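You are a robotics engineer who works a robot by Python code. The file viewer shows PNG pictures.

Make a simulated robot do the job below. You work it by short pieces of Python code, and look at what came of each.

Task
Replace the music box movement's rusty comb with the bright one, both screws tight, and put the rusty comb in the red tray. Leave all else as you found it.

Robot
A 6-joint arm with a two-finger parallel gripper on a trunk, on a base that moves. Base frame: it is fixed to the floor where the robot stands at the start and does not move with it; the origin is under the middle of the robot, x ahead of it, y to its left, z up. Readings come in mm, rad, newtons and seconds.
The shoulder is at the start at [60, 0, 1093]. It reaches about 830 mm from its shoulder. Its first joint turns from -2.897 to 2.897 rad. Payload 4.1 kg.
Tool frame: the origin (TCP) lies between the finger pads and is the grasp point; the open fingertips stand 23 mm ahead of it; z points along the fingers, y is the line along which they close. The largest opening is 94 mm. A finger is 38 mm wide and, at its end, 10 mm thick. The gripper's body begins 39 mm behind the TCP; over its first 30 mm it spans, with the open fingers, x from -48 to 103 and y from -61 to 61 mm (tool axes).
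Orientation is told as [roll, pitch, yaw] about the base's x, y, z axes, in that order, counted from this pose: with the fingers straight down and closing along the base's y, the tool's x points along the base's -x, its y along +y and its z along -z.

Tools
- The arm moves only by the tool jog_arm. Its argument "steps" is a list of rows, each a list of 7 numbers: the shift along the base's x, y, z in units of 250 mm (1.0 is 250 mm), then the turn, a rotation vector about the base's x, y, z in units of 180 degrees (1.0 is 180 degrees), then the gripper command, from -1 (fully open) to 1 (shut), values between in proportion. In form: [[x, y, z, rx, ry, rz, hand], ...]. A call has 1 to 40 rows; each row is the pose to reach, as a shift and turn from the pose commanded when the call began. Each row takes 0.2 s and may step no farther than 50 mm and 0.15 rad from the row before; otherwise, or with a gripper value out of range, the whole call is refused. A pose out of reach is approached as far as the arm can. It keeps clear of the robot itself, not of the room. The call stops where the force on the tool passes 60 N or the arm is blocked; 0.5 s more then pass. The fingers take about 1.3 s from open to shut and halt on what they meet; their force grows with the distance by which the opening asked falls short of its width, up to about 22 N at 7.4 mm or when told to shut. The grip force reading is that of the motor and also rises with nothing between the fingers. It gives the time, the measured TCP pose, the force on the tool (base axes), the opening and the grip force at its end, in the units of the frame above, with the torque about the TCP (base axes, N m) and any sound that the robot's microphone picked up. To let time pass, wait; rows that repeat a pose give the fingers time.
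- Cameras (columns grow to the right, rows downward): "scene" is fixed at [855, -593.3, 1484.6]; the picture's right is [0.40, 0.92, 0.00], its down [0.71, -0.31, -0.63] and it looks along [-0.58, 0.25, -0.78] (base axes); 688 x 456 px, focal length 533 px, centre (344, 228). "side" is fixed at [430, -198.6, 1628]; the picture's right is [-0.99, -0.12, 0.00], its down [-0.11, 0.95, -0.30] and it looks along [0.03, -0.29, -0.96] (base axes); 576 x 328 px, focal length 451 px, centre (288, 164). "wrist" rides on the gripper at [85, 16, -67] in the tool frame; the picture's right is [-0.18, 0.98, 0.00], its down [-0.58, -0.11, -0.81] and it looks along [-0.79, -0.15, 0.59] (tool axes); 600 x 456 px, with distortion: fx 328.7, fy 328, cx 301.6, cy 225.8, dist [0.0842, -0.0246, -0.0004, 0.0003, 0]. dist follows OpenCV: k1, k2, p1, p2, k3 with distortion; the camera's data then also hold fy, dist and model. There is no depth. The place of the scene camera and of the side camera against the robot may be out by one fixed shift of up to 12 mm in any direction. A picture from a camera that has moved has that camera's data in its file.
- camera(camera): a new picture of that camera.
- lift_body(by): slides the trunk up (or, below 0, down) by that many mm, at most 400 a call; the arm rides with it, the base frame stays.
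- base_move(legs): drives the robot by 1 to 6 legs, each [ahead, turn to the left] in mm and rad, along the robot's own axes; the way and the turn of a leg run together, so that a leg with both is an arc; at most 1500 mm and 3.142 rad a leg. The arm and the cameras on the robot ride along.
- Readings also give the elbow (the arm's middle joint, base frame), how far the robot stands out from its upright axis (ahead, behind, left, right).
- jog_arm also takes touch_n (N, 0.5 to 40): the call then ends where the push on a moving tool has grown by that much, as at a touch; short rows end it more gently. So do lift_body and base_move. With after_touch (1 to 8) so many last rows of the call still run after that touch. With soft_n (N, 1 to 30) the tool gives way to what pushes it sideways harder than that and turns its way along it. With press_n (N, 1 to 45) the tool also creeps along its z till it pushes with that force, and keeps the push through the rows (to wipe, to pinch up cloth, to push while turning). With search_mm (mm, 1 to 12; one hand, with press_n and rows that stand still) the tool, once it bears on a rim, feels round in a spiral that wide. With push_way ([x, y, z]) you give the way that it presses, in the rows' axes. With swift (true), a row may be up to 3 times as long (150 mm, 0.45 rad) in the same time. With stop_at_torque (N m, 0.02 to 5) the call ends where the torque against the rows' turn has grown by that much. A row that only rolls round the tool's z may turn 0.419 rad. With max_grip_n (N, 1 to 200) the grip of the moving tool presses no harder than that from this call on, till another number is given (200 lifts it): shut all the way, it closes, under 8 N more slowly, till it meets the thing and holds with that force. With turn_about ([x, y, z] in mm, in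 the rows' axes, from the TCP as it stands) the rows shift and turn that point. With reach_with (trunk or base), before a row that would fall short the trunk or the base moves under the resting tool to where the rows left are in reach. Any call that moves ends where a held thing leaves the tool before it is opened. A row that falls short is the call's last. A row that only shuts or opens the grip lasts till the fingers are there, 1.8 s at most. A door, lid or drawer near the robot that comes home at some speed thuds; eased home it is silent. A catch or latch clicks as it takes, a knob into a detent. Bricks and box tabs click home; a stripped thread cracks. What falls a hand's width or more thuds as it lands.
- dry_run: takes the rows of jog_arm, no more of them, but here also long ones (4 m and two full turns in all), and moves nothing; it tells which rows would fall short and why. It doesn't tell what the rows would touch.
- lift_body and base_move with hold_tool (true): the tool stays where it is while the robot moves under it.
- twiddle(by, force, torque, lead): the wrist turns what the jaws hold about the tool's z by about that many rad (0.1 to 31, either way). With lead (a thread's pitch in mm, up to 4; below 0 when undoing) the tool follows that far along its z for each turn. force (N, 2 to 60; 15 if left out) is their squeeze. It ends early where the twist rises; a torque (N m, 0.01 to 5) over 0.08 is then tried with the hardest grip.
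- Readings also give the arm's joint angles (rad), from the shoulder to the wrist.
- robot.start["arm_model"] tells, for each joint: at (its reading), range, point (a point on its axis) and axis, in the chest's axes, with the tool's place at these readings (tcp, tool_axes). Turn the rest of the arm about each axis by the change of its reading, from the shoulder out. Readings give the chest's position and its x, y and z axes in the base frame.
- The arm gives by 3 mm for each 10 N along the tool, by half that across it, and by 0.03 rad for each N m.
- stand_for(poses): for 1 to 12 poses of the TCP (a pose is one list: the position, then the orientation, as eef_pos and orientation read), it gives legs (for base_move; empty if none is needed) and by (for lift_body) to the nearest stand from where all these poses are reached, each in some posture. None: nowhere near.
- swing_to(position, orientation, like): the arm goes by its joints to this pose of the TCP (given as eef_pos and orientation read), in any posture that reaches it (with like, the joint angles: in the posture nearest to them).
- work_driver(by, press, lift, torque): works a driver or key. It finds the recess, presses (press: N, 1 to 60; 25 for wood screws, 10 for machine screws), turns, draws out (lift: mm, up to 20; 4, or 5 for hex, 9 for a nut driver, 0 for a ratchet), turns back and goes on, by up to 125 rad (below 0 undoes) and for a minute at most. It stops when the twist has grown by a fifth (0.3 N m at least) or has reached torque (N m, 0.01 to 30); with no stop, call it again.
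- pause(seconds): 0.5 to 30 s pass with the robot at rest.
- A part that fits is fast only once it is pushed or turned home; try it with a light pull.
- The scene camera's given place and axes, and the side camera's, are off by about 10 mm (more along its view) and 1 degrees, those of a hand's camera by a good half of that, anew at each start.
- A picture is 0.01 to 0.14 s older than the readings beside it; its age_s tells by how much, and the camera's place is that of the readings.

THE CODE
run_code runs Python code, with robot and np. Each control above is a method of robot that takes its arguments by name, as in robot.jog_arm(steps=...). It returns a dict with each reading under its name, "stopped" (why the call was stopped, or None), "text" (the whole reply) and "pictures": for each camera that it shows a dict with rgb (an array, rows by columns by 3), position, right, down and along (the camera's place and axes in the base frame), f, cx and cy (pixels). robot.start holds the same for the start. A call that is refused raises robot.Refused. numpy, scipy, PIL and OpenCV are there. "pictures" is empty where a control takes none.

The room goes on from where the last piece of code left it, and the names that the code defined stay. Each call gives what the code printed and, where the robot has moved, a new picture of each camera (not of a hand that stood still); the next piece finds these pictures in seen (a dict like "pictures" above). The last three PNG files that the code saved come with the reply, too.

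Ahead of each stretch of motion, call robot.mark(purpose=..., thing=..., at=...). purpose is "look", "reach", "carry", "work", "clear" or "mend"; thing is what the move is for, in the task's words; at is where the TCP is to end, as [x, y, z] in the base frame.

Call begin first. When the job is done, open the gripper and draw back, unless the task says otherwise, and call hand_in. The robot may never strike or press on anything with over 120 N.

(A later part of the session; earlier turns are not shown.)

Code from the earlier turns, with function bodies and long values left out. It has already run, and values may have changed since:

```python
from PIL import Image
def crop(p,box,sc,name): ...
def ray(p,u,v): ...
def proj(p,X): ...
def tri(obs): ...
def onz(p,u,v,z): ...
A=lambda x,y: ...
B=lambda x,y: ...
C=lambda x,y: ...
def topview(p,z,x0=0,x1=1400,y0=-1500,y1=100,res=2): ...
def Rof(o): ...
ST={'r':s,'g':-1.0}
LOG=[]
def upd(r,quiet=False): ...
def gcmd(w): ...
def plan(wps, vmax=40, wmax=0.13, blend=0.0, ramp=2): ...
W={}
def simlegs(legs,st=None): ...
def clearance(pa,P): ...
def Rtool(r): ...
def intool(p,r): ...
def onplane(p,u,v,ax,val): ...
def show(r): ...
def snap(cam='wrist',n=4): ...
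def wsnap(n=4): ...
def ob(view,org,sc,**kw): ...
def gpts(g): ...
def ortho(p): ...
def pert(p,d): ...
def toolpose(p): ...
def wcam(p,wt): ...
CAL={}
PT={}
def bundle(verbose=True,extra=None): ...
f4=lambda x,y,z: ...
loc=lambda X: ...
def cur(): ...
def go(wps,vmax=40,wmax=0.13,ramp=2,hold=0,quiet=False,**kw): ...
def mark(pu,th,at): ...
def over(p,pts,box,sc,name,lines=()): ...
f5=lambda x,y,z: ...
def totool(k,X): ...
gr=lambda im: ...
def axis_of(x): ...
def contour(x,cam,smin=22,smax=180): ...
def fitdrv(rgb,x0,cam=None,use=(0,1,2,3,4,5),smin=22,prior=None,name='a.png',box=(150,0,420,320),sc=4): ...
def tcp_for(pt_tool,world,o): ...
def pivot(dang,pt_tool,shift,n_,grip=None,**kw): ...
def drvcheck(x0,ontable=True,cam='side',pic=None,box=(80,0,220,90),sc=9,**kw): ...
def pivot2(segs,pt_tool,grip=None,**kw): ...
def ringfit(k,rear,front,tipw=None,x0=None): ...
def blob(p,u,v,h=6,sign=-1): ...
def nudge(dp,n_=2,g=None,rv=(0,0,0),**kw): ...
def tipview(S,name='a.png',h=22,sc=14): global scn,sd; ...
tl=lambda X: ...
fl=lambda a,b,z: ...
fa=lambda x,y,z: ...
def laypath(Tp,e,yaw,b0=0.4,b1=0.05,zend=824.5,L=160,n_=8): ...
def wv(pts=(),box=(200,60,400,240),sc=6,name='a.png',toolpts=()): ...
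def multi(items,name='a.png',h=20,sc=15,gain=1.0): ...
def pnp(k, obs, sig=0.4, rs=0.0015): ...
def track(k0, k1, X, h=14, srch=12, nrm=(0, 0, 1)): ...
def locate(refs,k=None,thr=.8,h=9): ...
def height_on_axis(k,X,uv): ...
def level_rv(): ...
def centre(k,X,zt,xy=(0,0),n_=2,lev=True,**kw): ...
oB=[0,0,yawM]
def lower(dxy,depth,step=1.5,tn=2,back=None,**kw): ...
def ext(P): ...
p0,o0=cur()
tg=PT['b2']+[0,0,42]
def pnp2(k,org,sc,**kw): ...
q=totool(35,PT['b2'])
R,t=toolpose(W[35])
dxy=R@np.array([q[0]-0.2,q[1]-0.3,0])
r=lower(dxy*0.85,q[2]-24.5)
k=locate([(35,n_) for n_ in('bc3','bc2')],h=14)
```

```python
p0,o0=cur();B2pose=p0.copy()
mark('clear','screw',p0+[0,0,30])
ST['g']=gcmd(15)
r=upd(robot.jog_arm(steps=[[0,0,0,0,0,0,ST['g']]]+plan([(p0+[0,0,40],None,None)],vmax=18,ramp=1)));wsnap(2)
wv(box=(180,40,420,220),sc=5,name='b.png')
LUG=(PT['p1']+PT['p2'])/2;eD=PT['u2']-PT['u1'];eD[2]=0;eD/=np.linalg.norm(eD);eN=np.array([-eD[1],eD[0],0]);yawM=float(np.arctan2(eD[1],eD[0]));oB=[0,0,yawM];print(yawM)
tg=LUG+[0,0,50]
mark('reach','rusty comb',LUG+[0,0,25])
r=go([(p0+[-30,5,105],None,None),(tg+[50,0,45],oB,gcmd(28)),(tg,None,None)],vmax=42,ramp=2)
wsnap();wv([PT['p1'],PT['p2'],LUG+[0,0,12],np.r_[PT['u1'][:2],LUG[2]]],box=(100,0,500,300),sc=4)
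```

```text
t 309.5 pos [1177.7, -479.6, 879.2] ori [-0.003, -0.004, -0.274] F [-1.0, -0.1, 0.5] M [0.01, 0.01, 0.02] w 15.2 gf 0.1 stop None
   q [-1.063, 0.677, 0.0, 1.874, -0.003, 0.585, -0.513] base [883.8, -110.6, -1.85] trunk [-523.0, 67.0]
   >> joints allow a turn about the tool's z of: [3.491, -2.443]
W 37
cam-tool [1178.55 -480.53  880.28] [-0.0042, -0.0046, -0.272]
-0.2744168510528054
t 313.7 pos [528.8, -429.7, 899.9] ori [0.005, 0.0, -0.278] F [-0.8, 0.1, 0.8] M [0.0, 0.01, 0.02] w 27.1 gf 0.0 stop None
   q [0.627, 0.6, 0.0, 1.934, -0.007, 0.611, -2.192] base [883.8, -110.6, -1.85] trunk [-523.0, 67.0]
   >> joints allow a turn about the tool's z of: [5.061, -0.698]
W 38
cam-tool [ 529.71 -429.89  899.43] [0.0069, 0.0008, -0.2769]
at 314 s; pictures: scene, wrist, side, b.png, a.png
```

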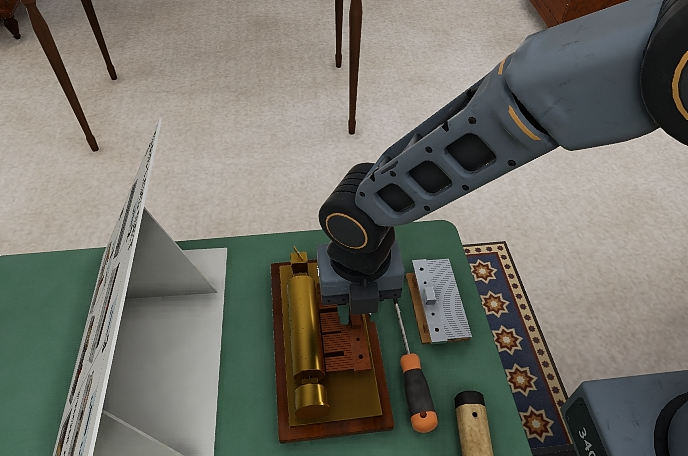

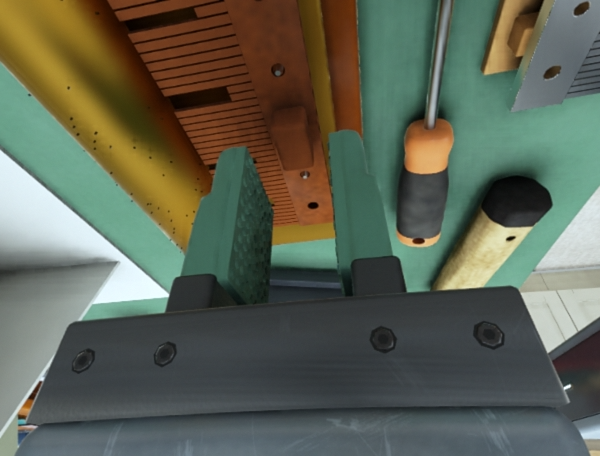

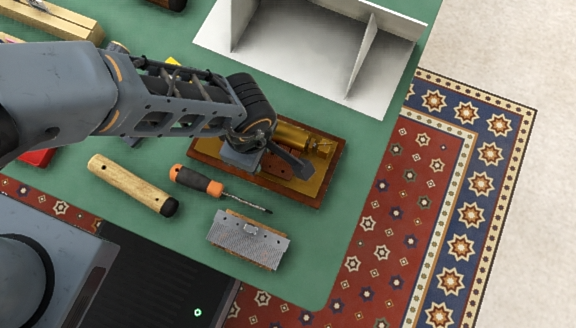

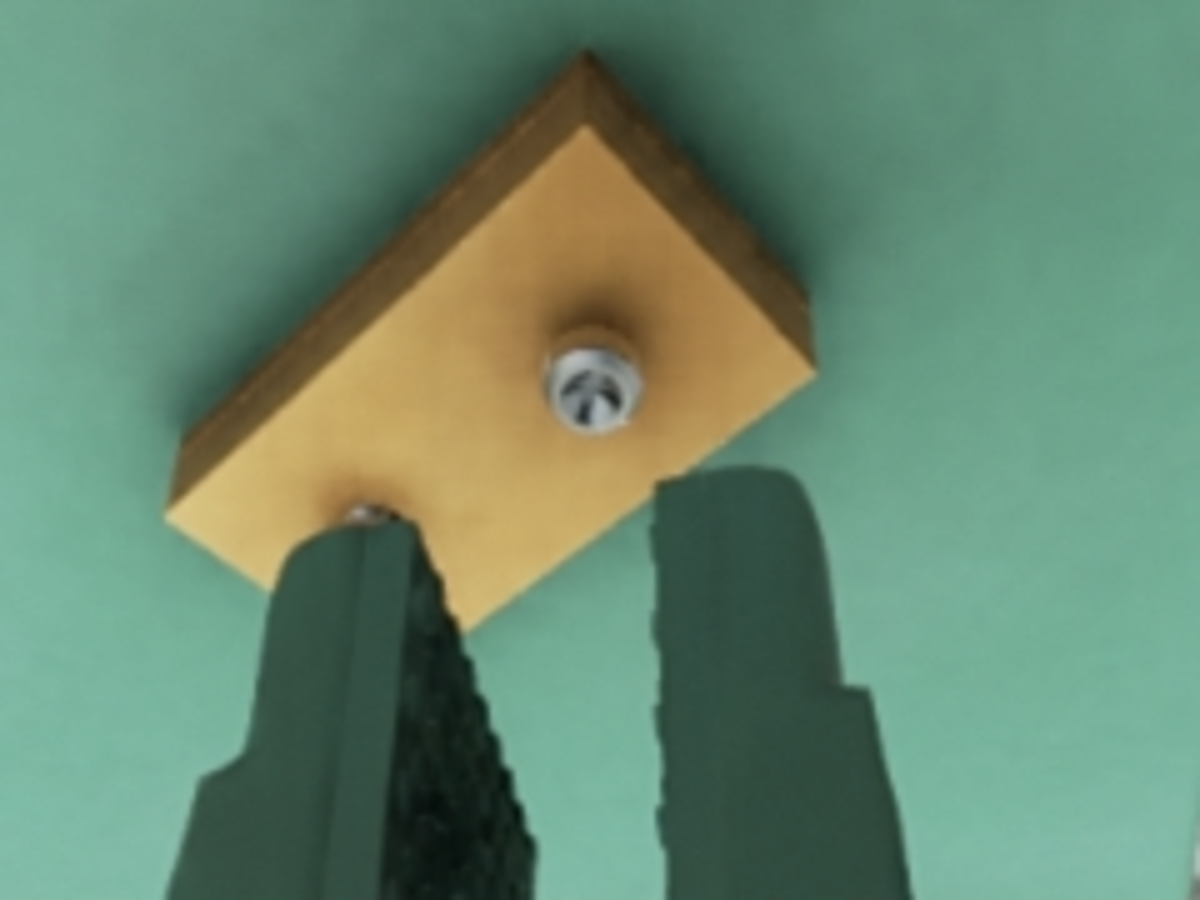

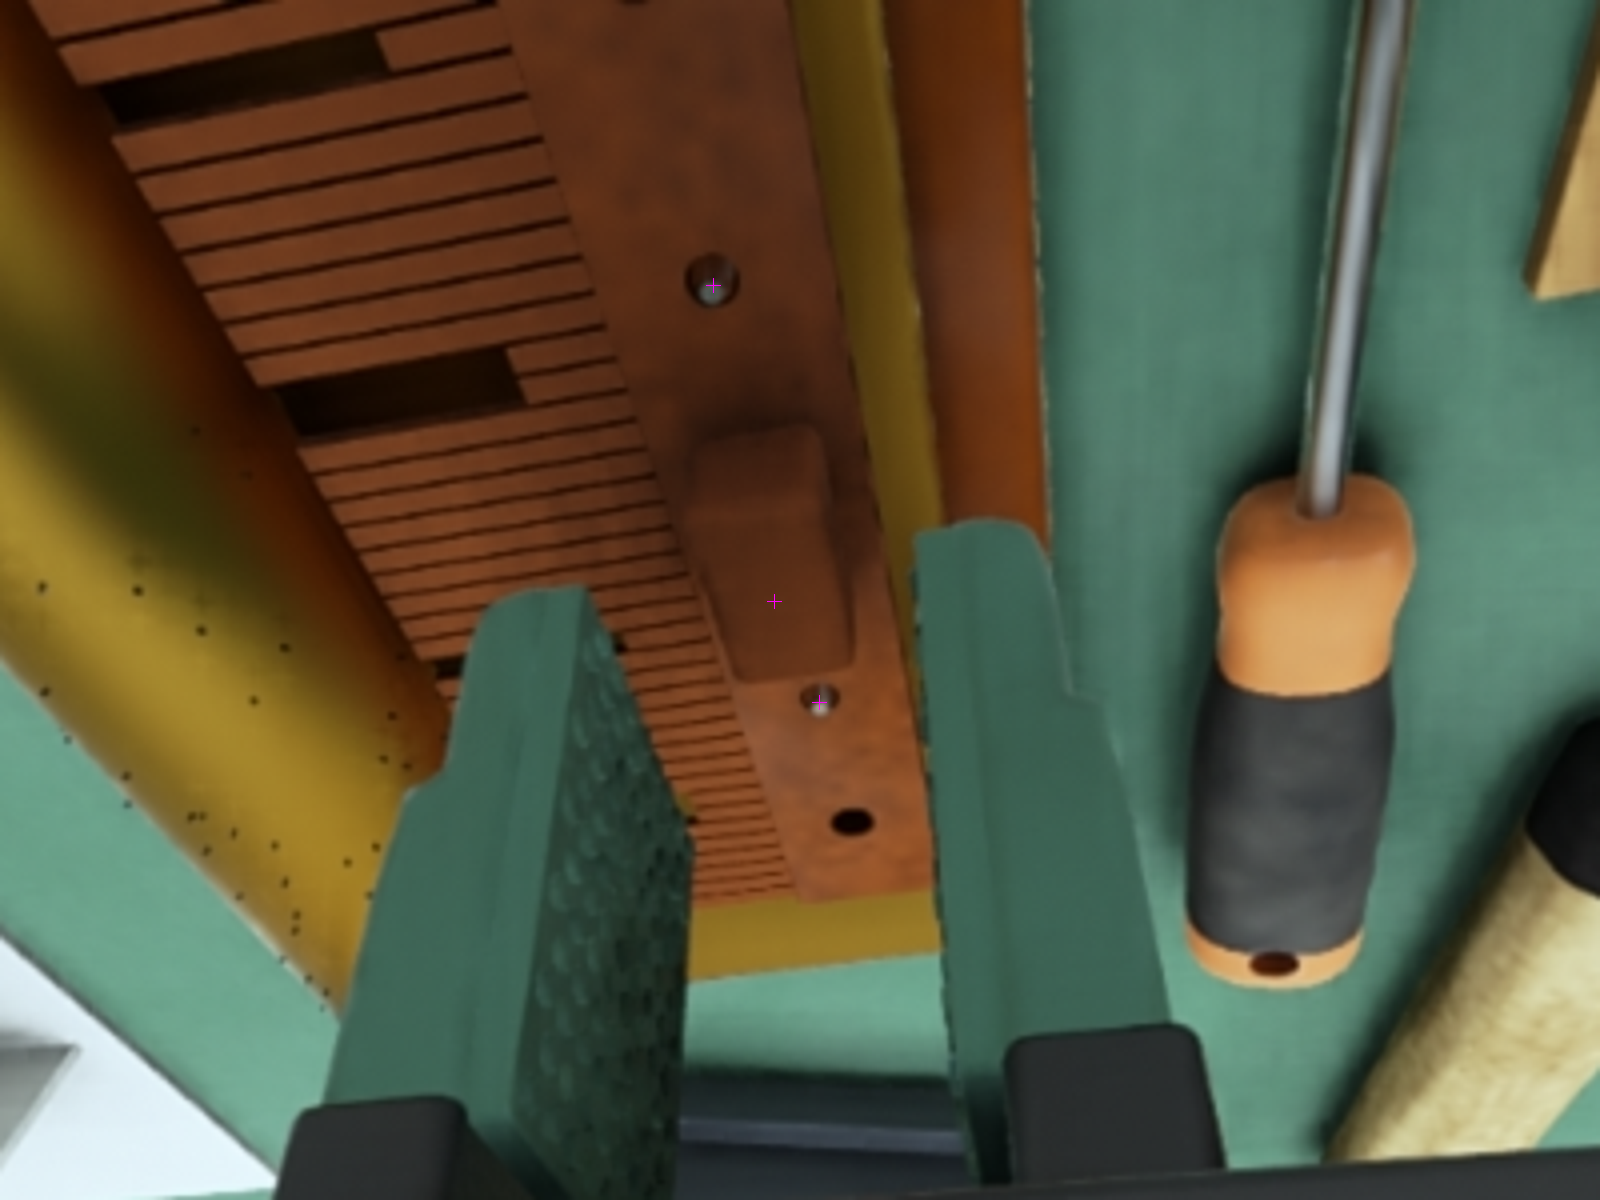

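```python
ob(38,(100,0),4,p1=(712,279),p2=(820,698),o2=(852,822),q1=(711,294),q2=(820,708))
ob(38,(0,0),1,h4=blob(W[38],552,72.5,12),h3=(581,8.5),la=blob(W[38],511,238.5,5))
bundle(False,ext);wt=CAL['wt'];LUG=(PT['p1']+PT['p2'])/2
print(totool(38,LUG),totool(38,PT['p1']),totool(38,PT['o2']),wt['position'])
centre(38,LUG,26,n_=3,lev=False)
r=upd(robot.jog_arm(steps=[[0,0,0,0,0,0,1.0]],max_grip_n=200));ST['g']=1.0
wsnap();KR=max(W);SEAT=cur();SCR=snap('scene');SDR=snap('side')
wv(box=(0,0,600,320),sc=3)
```

```text
[ 0.35 -1.23 51.17] [27.24 -1.39 51.21] [-51.49  -1.05  51.08] [ 89.39  18.74 -67.79]
dp [ -0.65  -0.91 -25.18] rv [0.0, 0.0, 0.0]
t 314.7 pos [528.8, -431.9, 876.2] ori [0.004, 0.001, -0.278] F [0.1, -0.8, -0.1] M [-0.02, -0.01, -0.01] w 27.1 gf 0.1 stop None
   q [0.621, 0.667, 0.0, 1.92, -0.009, 0.557, -2.187] base [883.8, -110.6, -1.85] trunk [-523.0, 67.0]
   >> joints allow a turn about the tool's z of: [5.061, -0.698]
t 315.7 pos [528.7, -431.8, 874.9] ori [0.005, 0.001, -0.278] F [1.4, 2.3, 0.2] M [0.07, 0.13, -0.01] w 13.6 gf 22.0 stop None
   q [0.623, 0.665, 0.0, 1.92, -0.01, 0.559, -2.187] base [883.8, -110.6, -1.85] trunk [-523.0, 67.0]
   >> mean force: [0.58, 1.13, 0.09] | joints allow a turn about the tool's z of: [5.061, -0.698]
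W 39
cam-tool [ 528.87 -431.27  875.34] [0.0067, 0.0044, -0.2773]
at 316 s; pictures: scene, wrist, side, a.png
```

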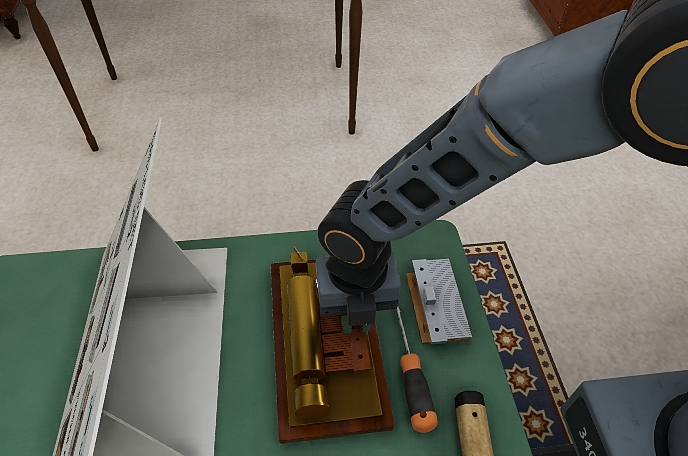

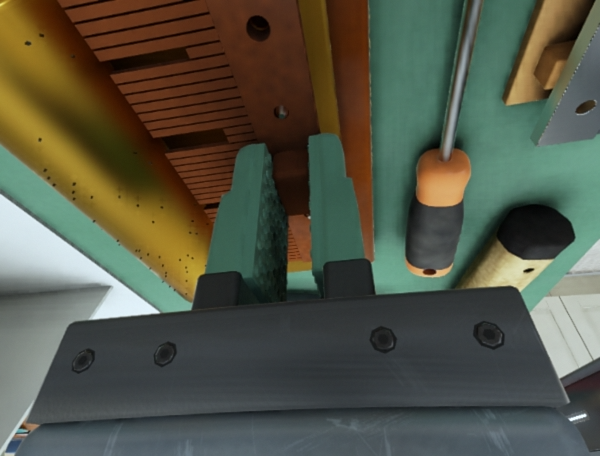

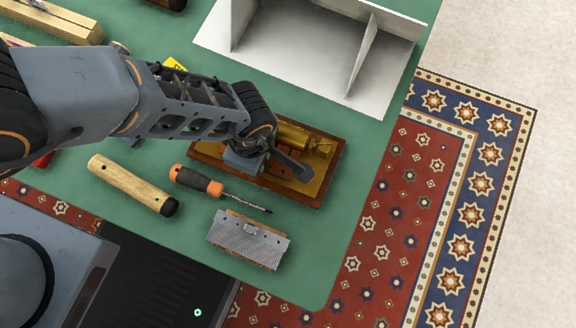

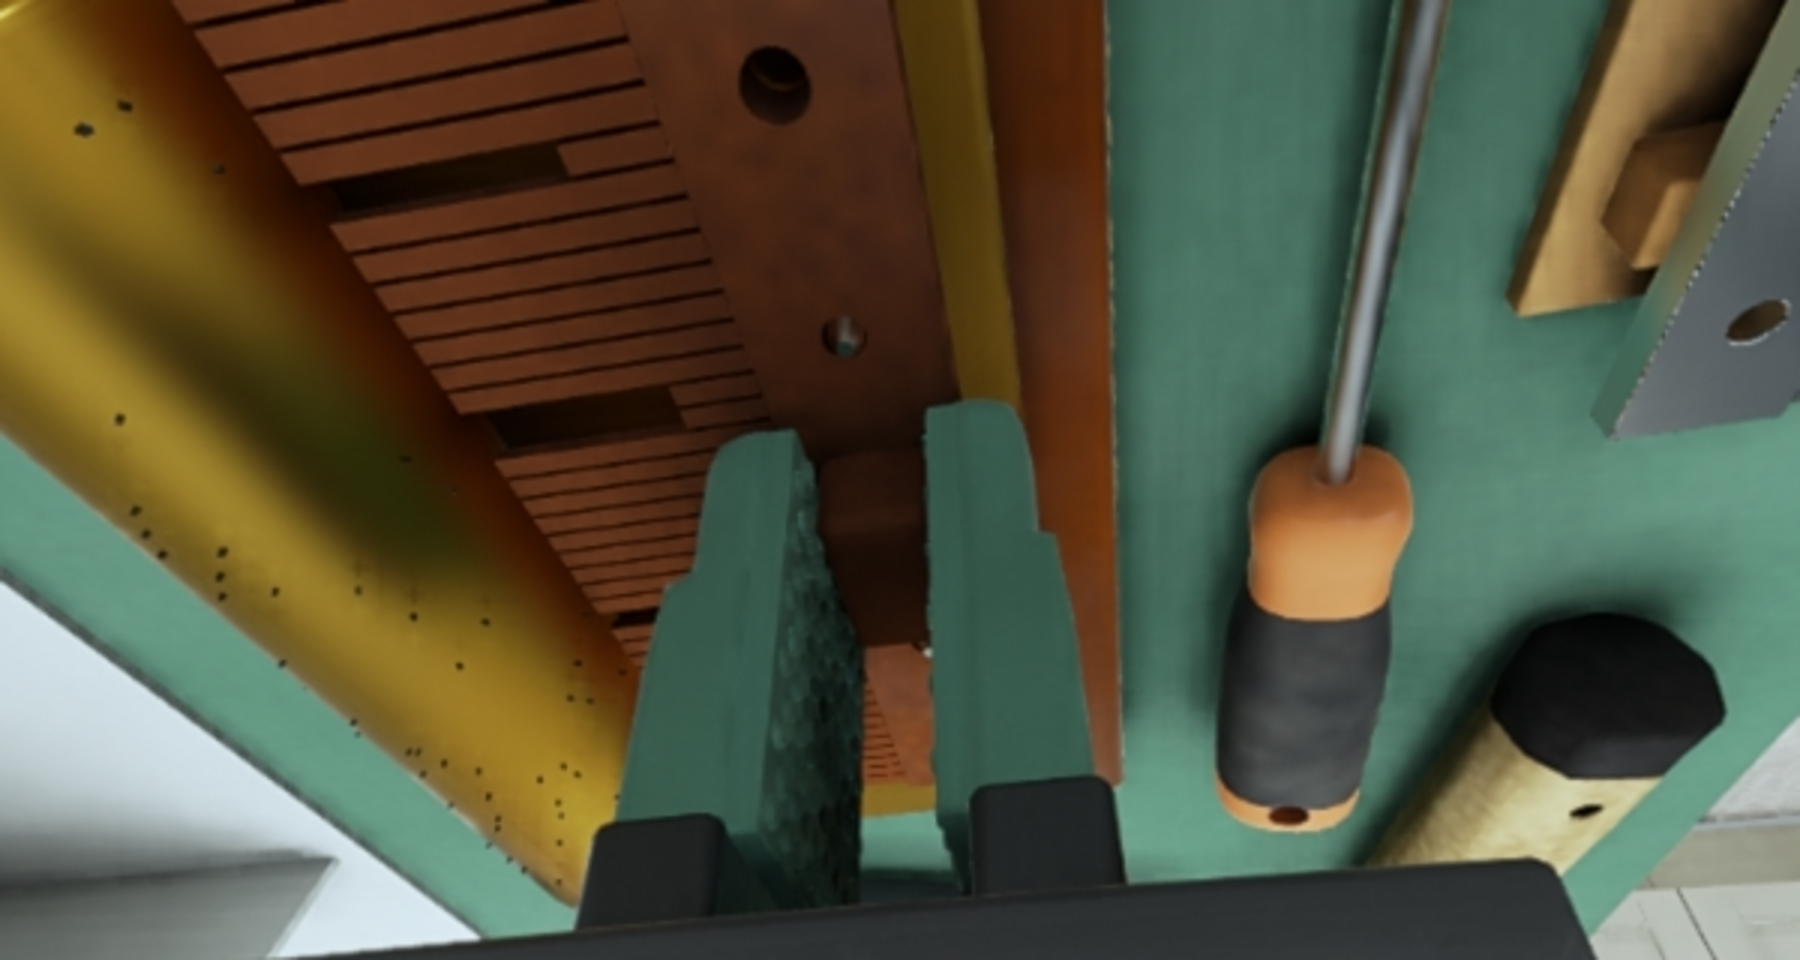

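```python
mark('carry','rusty comb',cur()[0]+[0,0,12])
r=nudge([0,0,12],5,touch_n=12);wsnap();KR2=max(W)
c16=wcam(W[16],CAL['wt'])
cs_={}
for nm,o in dict(near_in=[(CAL['side'],461/7,803/7),(CAL[1],180+790/8,140+275/8),(c16,438.5,222)],near_out=[(CAL['side'],262/7,1163/7),(CAL[1],180+1175/8,140+275/8),(c16,537.5,201)],
   far_in=[(CAL[1],180+787/8,140+580/8),(c16,457,279)],far_out=[(CAL[1],180+1103/8,140+582/8),(c16,531,265)]).items():
    X,e=tri(o);cs_[nm]=X;print(nm,tl(X),e,tl(onz(*o[-2],830)))
print('far rim',tl(onz(CAL[4],590/7,100+963/7,830)),tl(onz(CAL[4],0,100+1088/7,830)))
```

```text
t 317.1 pos [528.7, -433.4, 887.5] ori [0.004, 0.001, -0.278] F [0.5, -0.6, 0.8] M [0.01, 0.0, -0.02] w 15.1 gf 0.0 stop None
   q [0.621, 0.635, 0.0, 1.922, -0.009, 0.583, -2.187] base [883.7, -110.7, -1.85] trunk [-523.0, 67.0]
   >> joints allow a turn about the tool's z of: [5.061, -0.698]
W 40
near_in [1006.34 -220.65  821.08] [array([-0.1,  0.3]), array([ 0. , -0.7]), array([-0.1,  1.3])] [ 995.87 -221.21  830.  ]
near_out [ 996.73 -112.01  828.55] [array([ 0. , -0.5]), array([0.2, 0.6]), array([-0.1, -1.4])] [ 992.36 -113.32  830.  ]
far_in [1190.56 -215.52  823.84] [array([0., 0.]), array([-0.1,  0. ])] [1178.75 -216.1   830.  ]
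far_out [1209.2  -102.12  814.26] [array([-0.1,  0.1]), array([ 0.2, -0.2])] [1178.72 -107.12  830.  ]
far rim [1190.15 -217.81  830.  ] [1186.02 -123.16  830.  ]
at 317 s; pictures: scene, wrist, side
```

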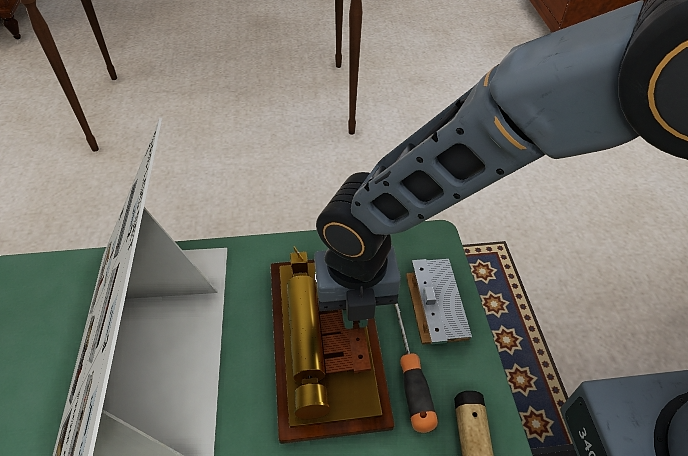

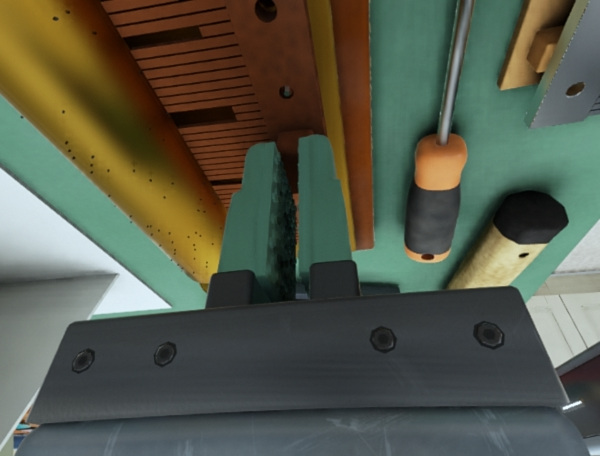

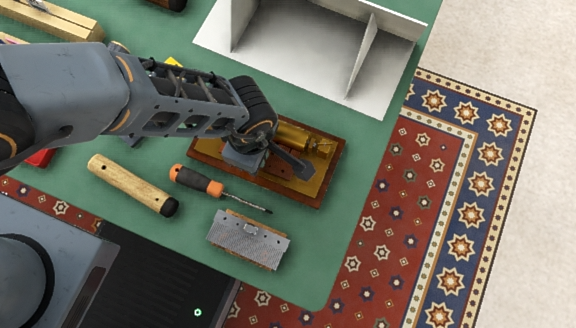

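```python
print(LOG[-1]['text']);print(ST['g'])
r=upd(robot.pause(seconds=0.5))
wsnap();scn=snap('scene')
Image.fromarray(np.hstack([W[39]['rgb'][:300,150:450],W[40]['rgb'][:300,150:450],W[41]['rgb'][:300,150:450]])).resize((1800,600),Image.BICUBIC).save('a.png')
Image.fromarray(np.hstack([SCR['rgb'][290:390,300:400],scn['rgb'][290:390,300:400]])).resize((1600,800),Image.BICUBIC).save('b.png')
```

```text
time_s: 317.1
eef_pos: [528.7, -433.4, 887.5]
orientation: [0.004, 0.001, -0.278]
ft_force: [0.5, -0.6, 0.8]
moment: [0.01, 0.0, -0.02]
grip_width: 15.1
finger_force: 0.0
joint angles: [0.621, 0.635, 0.0, 1.922, -0.009, 0.583, -2.187]
elbow: [696.0, -299.1, 1323.8]
joints allow a turn about the tool's z of: [5.061, -0.698]
trunk travel left (down, up): [-523.0, 67.0]
robot x, y, heading: [883.7, -110.7, -1.85]
stands out: [467.0, 262.0, 268.0, 367.0]
chest position: [883.7, -108.1, 1094.7]
chest axes: [[-0.2756, -0.9613, 0.0001], [0.9613, -0.2756, 0.0], [0.0001, 0.0001, 1.0]]
1.0
t 317.8 pos [528.8, -433.1, 887.1] ori [0.004, 0.001, -0.278] F [1.3, 0.3, -0.5] M [-0.01, 0.0, 0.0] w 0.0 gf 17.2 stop None
   q [0.621, 0.637, 0.0, 1.922, -0.009, 0.583, -2.187] base [883.8, -110.6, -1.85] trunk [-523.0, 67.0]
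   >> mean force: [-0.22, 0.36, 0.36]
W 41
at 318 s; pictures: scene, wrist, side, a.png, b.png
```

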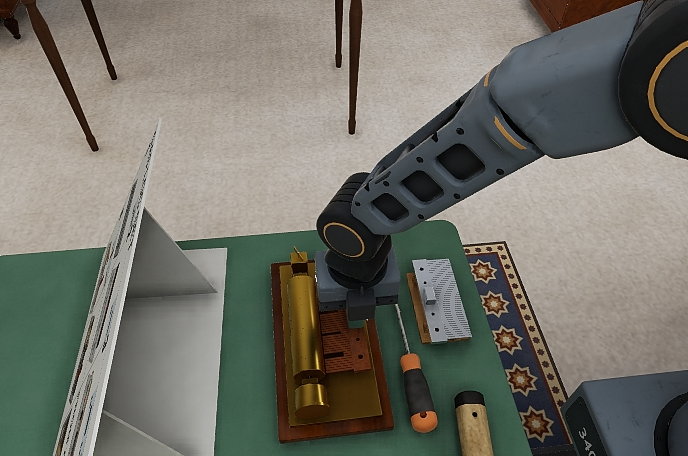

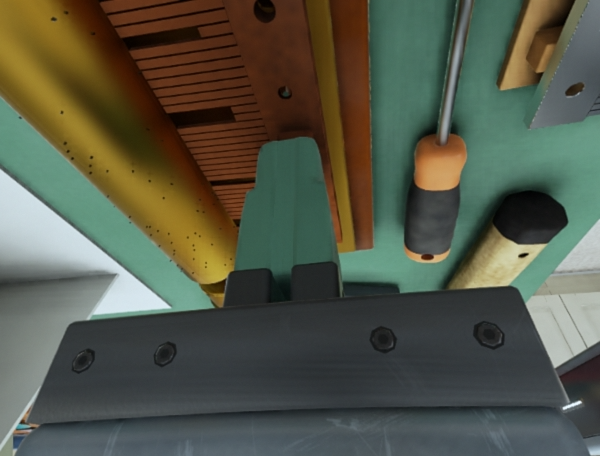

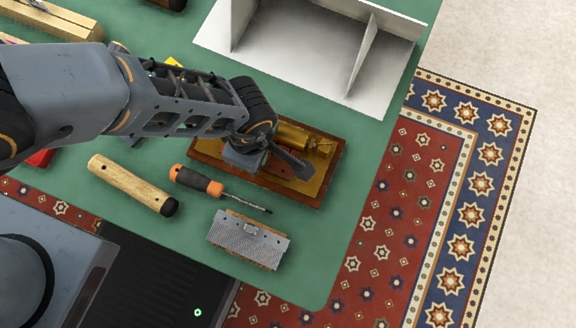

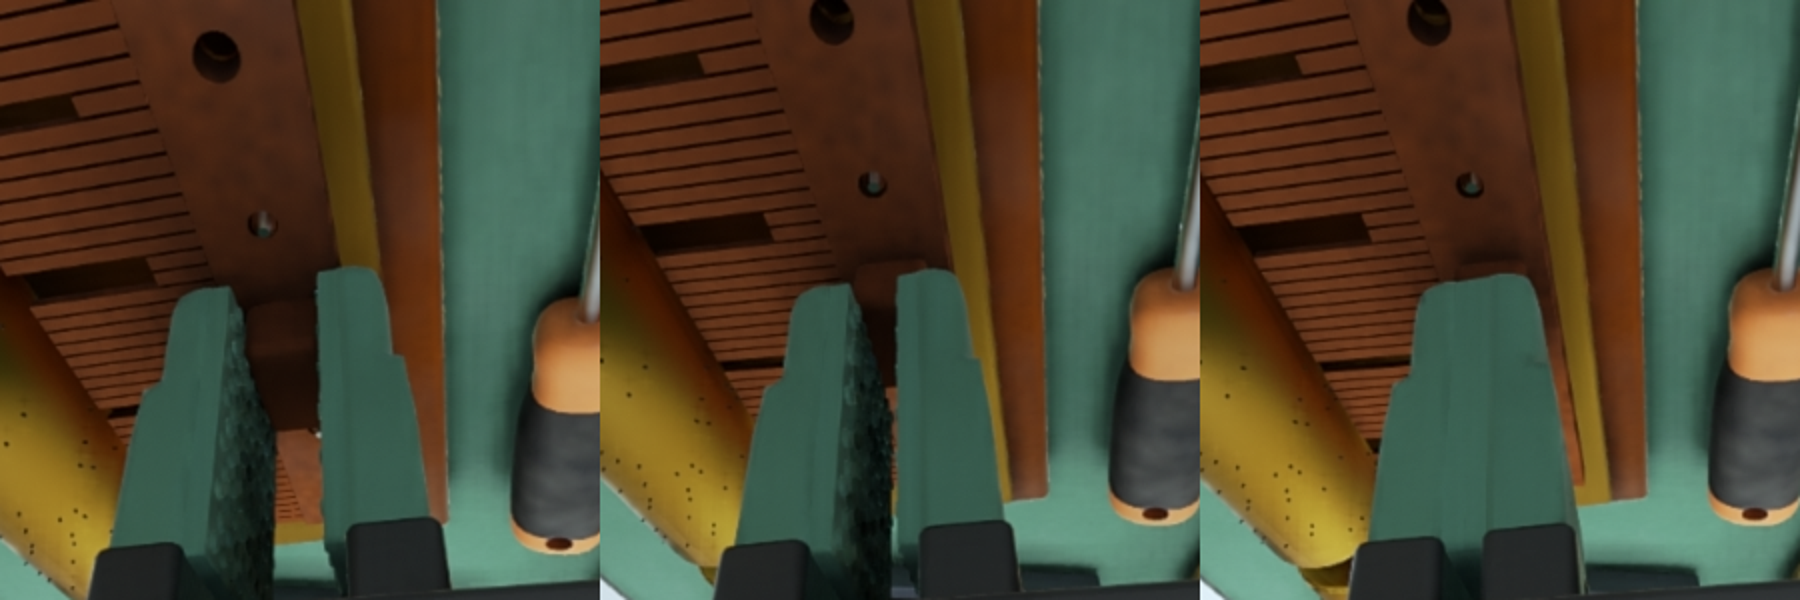

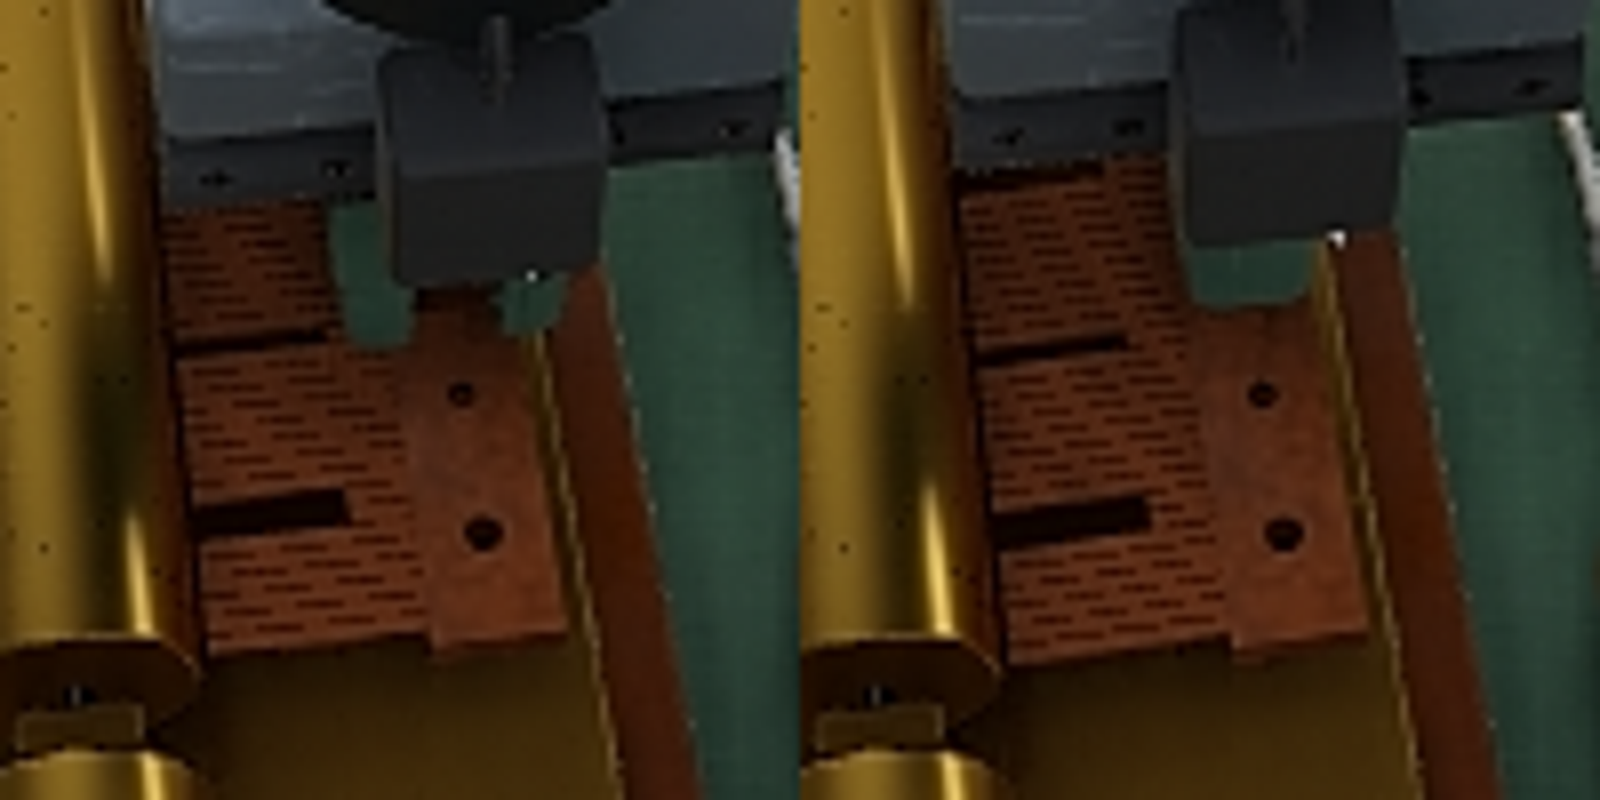

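```python
k=locate([(38,'h4'),(38,'la')],h=10);q=totool(k,LUG);print(q)
mark('mend','rusty comb',LUG+[0,0,24.5])
ST['g']=gcmd(26);r=upd(robot.jog_arm(steps=[[0,0,0,0,0,0,ST['g']]]))
wsnap();wv([PT['p1'],PT['q1'],PT['p2'],PT['o2']],box=(100,0,500,300),sc=4,name='b.png')
centre(k,LUG,25,n_=2,lev=False)
r=upd(robot.jog_arm(steps=[[0,0,0,0,0,0,1.0]]*3));ST['g']=1.0
wsnap();KR=max(W);SEAT=cur()
wv(box=(0,0,600,320),sc=3)
```

```text
h4 [574.5  89.4] 0.97; la [523.08 255.39] 1.0; pnp [ 0.14 -0.44 -0.04] [-0.01 -0.01  0.  ] res [-0.04 -0.    0.04  0.02]
[ 0.3   1.44 37.23]
t 318.8 pos [528.8, -433.1, 887.2] ori [0.004, 0.001, -0.278] F [0.1, -0.5, 0.3] M [-0.05, 0.01, 0.01] w 25.8 gf 0.0 stop None
   q [0.621, 0.637, 0.0, 1.922, -0.009, 0.583, -2.187] base [883.8, -110.6, -1.85] trunk [-523.0, 67.0]
   >> mean force: [-0.17, -0.05, 0.09] | joints allow a turn about the tool's z of: [5.061, -0.698]
W 42
cam-tool [ 528.81 -431.91  886.17] [0.0056, 0.003, -0.2778]
dp [  0.09   1.54 -12.22] rv [0.0, 0.0, 0.0]
t 319.6 pos [528.5, -430.1, 874.3] ori [0.004, 0.001, -0.278] F [0.2, -0.7, 0.3] M [0.01, 0.01, -0.01] w 25.8 gf 0.1 stop None
   q [0.623, 0.663, 0.0, 1.925, -0.009, 0.553, -2.189] base [883.8, -110.6, -1.85] trunk [-523.0, 67.0]
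   >> joints allow a turn about the tool's z of: [5.061, -0.698]
t 320.7 pos [528.3, -430.4, 874.3] ori [0.004, 0.001, -0.276] F [-1.1, -0.8, -0.5] M [0.04, 0.18, -0.06] w 13.7 gf 21.8 stop None
   q [0.623, 0.663, 0.0, 1.925, -0.009, 0.553, -2.19] base [883.7, -110.6, -1.85] trunk [-523.0, 67.0]
   >> mean force: [-0.54, -0.9, 0.17] | joints allow a turn about the tool's z of: [5.061, -0.698]
W 43
cam-tool [ 528.9  -430.39  874.08] [0.0051, 0.0041, -0.2761]
at 321 s; pictures: scene, wrist, side, b.png, a.png
```

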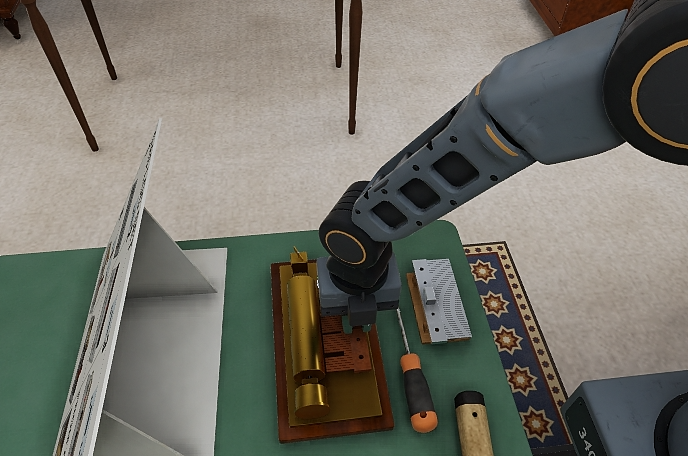

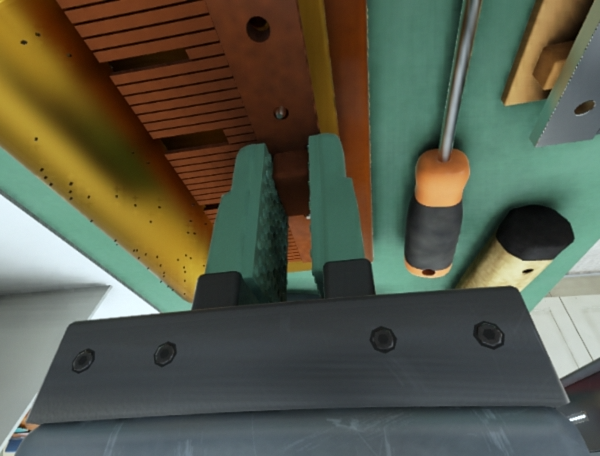

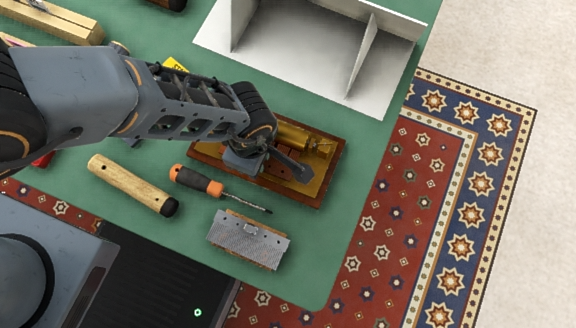

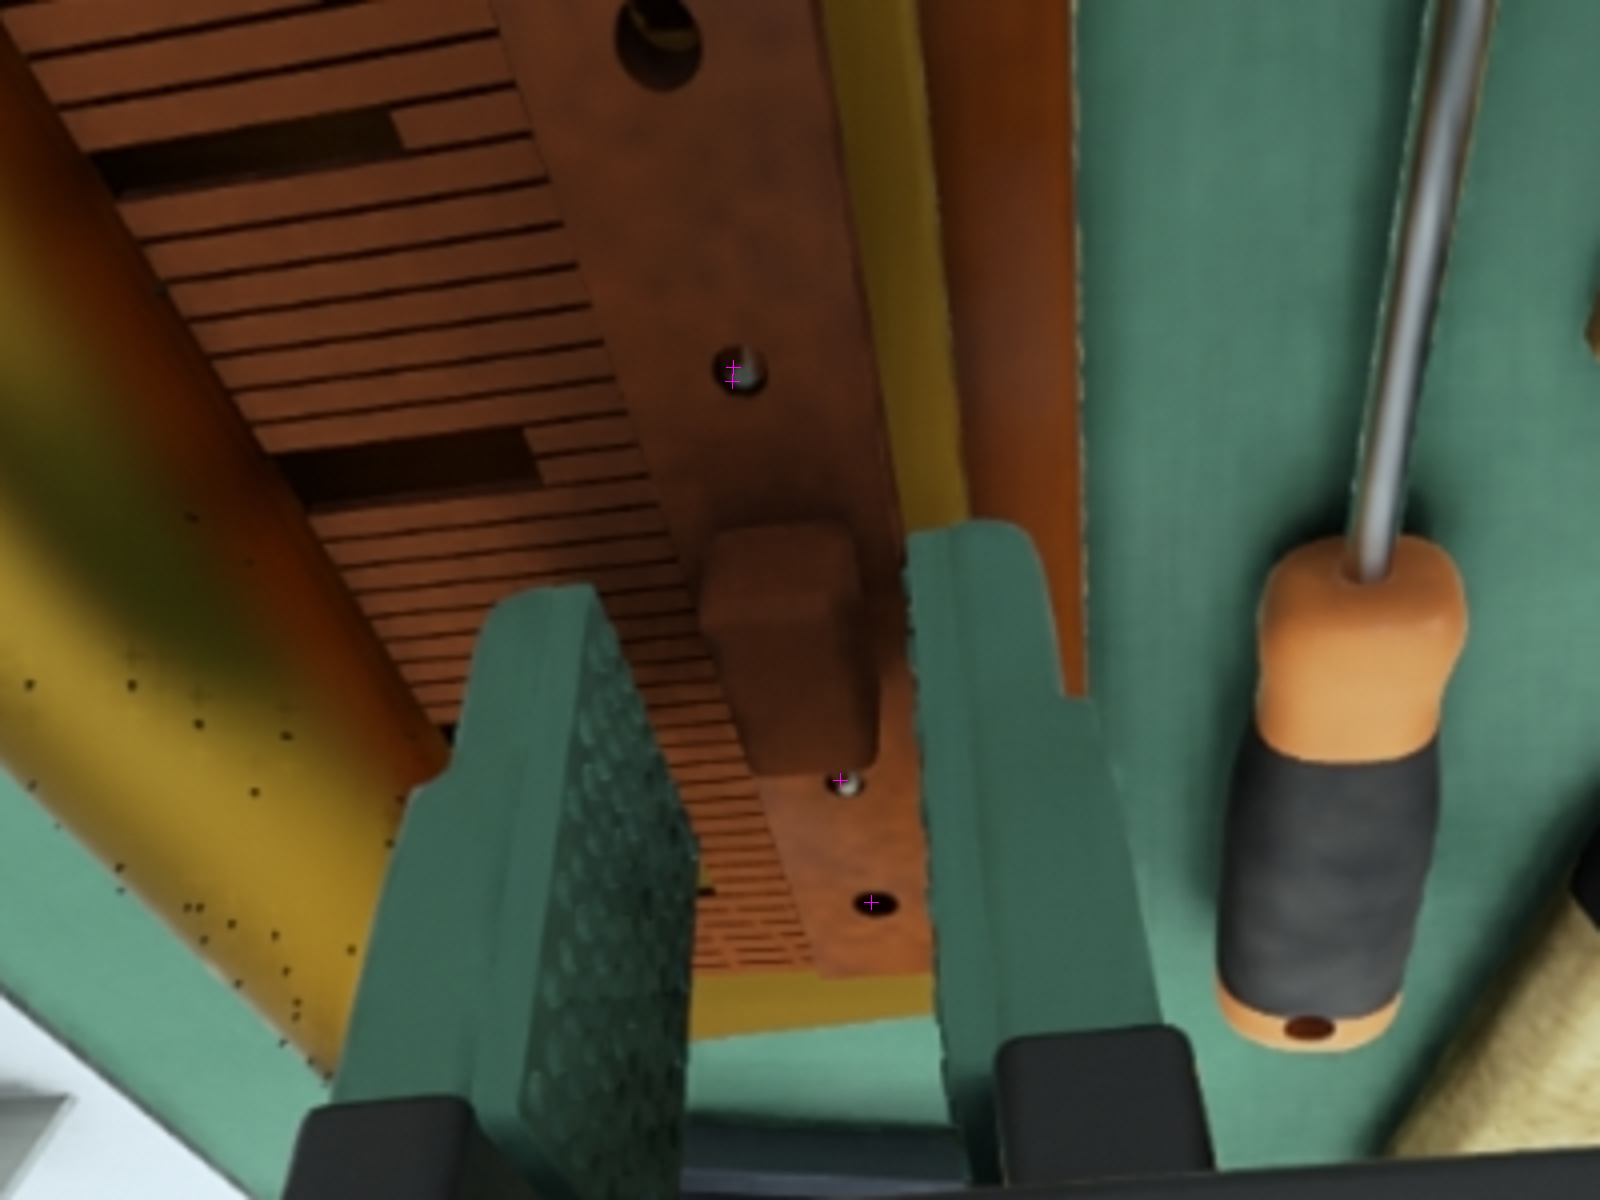

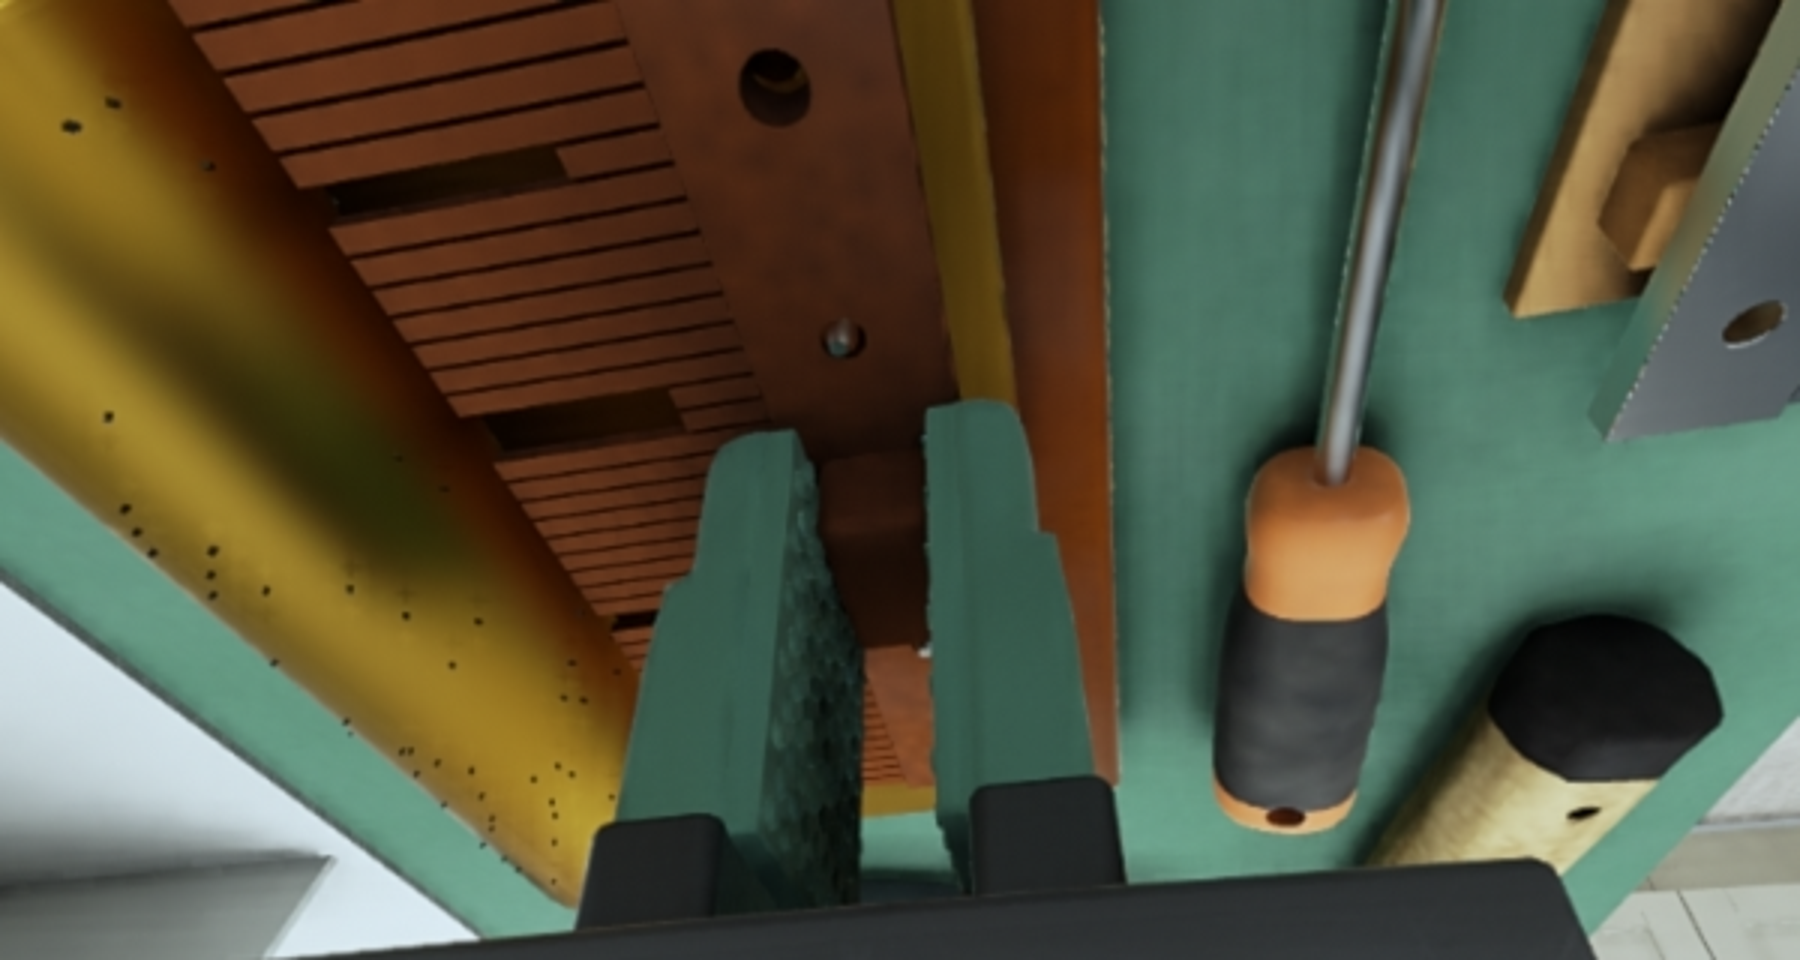

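```python
mark('carry','rusty comb',cur()[0]+[0,0,12])
r=upd(robot.jog_arm(steps=[[0,0,1.5/250,0,0,0,1.0]]+[[0,0,3/250,0,0,0,1.0]]*3))
if r['grip_width']>12 and r['finger_force']>15 and r['ft_force'][2]>-8:
    r=upd(robot.jog_arm(steps=[[0,0,3/250,0,0,0,1.0],[0,0,6/250,0,0,0,1.0],[0,0,9/250,0,0,0,1.0]]))
wsnap();KR2=max(W);wv(box=(0,0,600,320),sc=3)
```

```text
t 322.2 pos [530.2, -430.7, 878.0] ori [0.004, 0.001, -0.278] F [0.7, 0.2, -2.6] M [0.01, 0.01, -0.02] w 13.7 gf 21.9 stop None
   q [0.623, 0.656, 0.0, 1.925, -0.01, 0.562, -2.187] base [883.8, -110.6, -1.85] trunk [-523.0, 67.0]
   >> mean force: [-0.25, -0.11, -1.55] | joints allow a turn about the tool's z of: [5.061, -0.698]
t 323.3 pos [528.1, -429.5, 887.1] ori [0.005, 0.001, -0.278] F [-0.1, -0.4, -1.4] M [0.02, -0.01, 0.02] w 13.7 gf 21.9 stop None
   q [0.623, 0.632, 0.0, 1.929, -0.01, 0.583, -2.189] base [883.8, -110.6, -1.85] trunk [-523.0, 67.0]
   >> joints allow a turn about the tool's z of: [5.061, -0.698]
W 44
cam-tool [ 528.64 -430.76  886.86] [0.007, 0.004, -0.276]
at 323 s; pictures: scene, wrist, side, a.png
```

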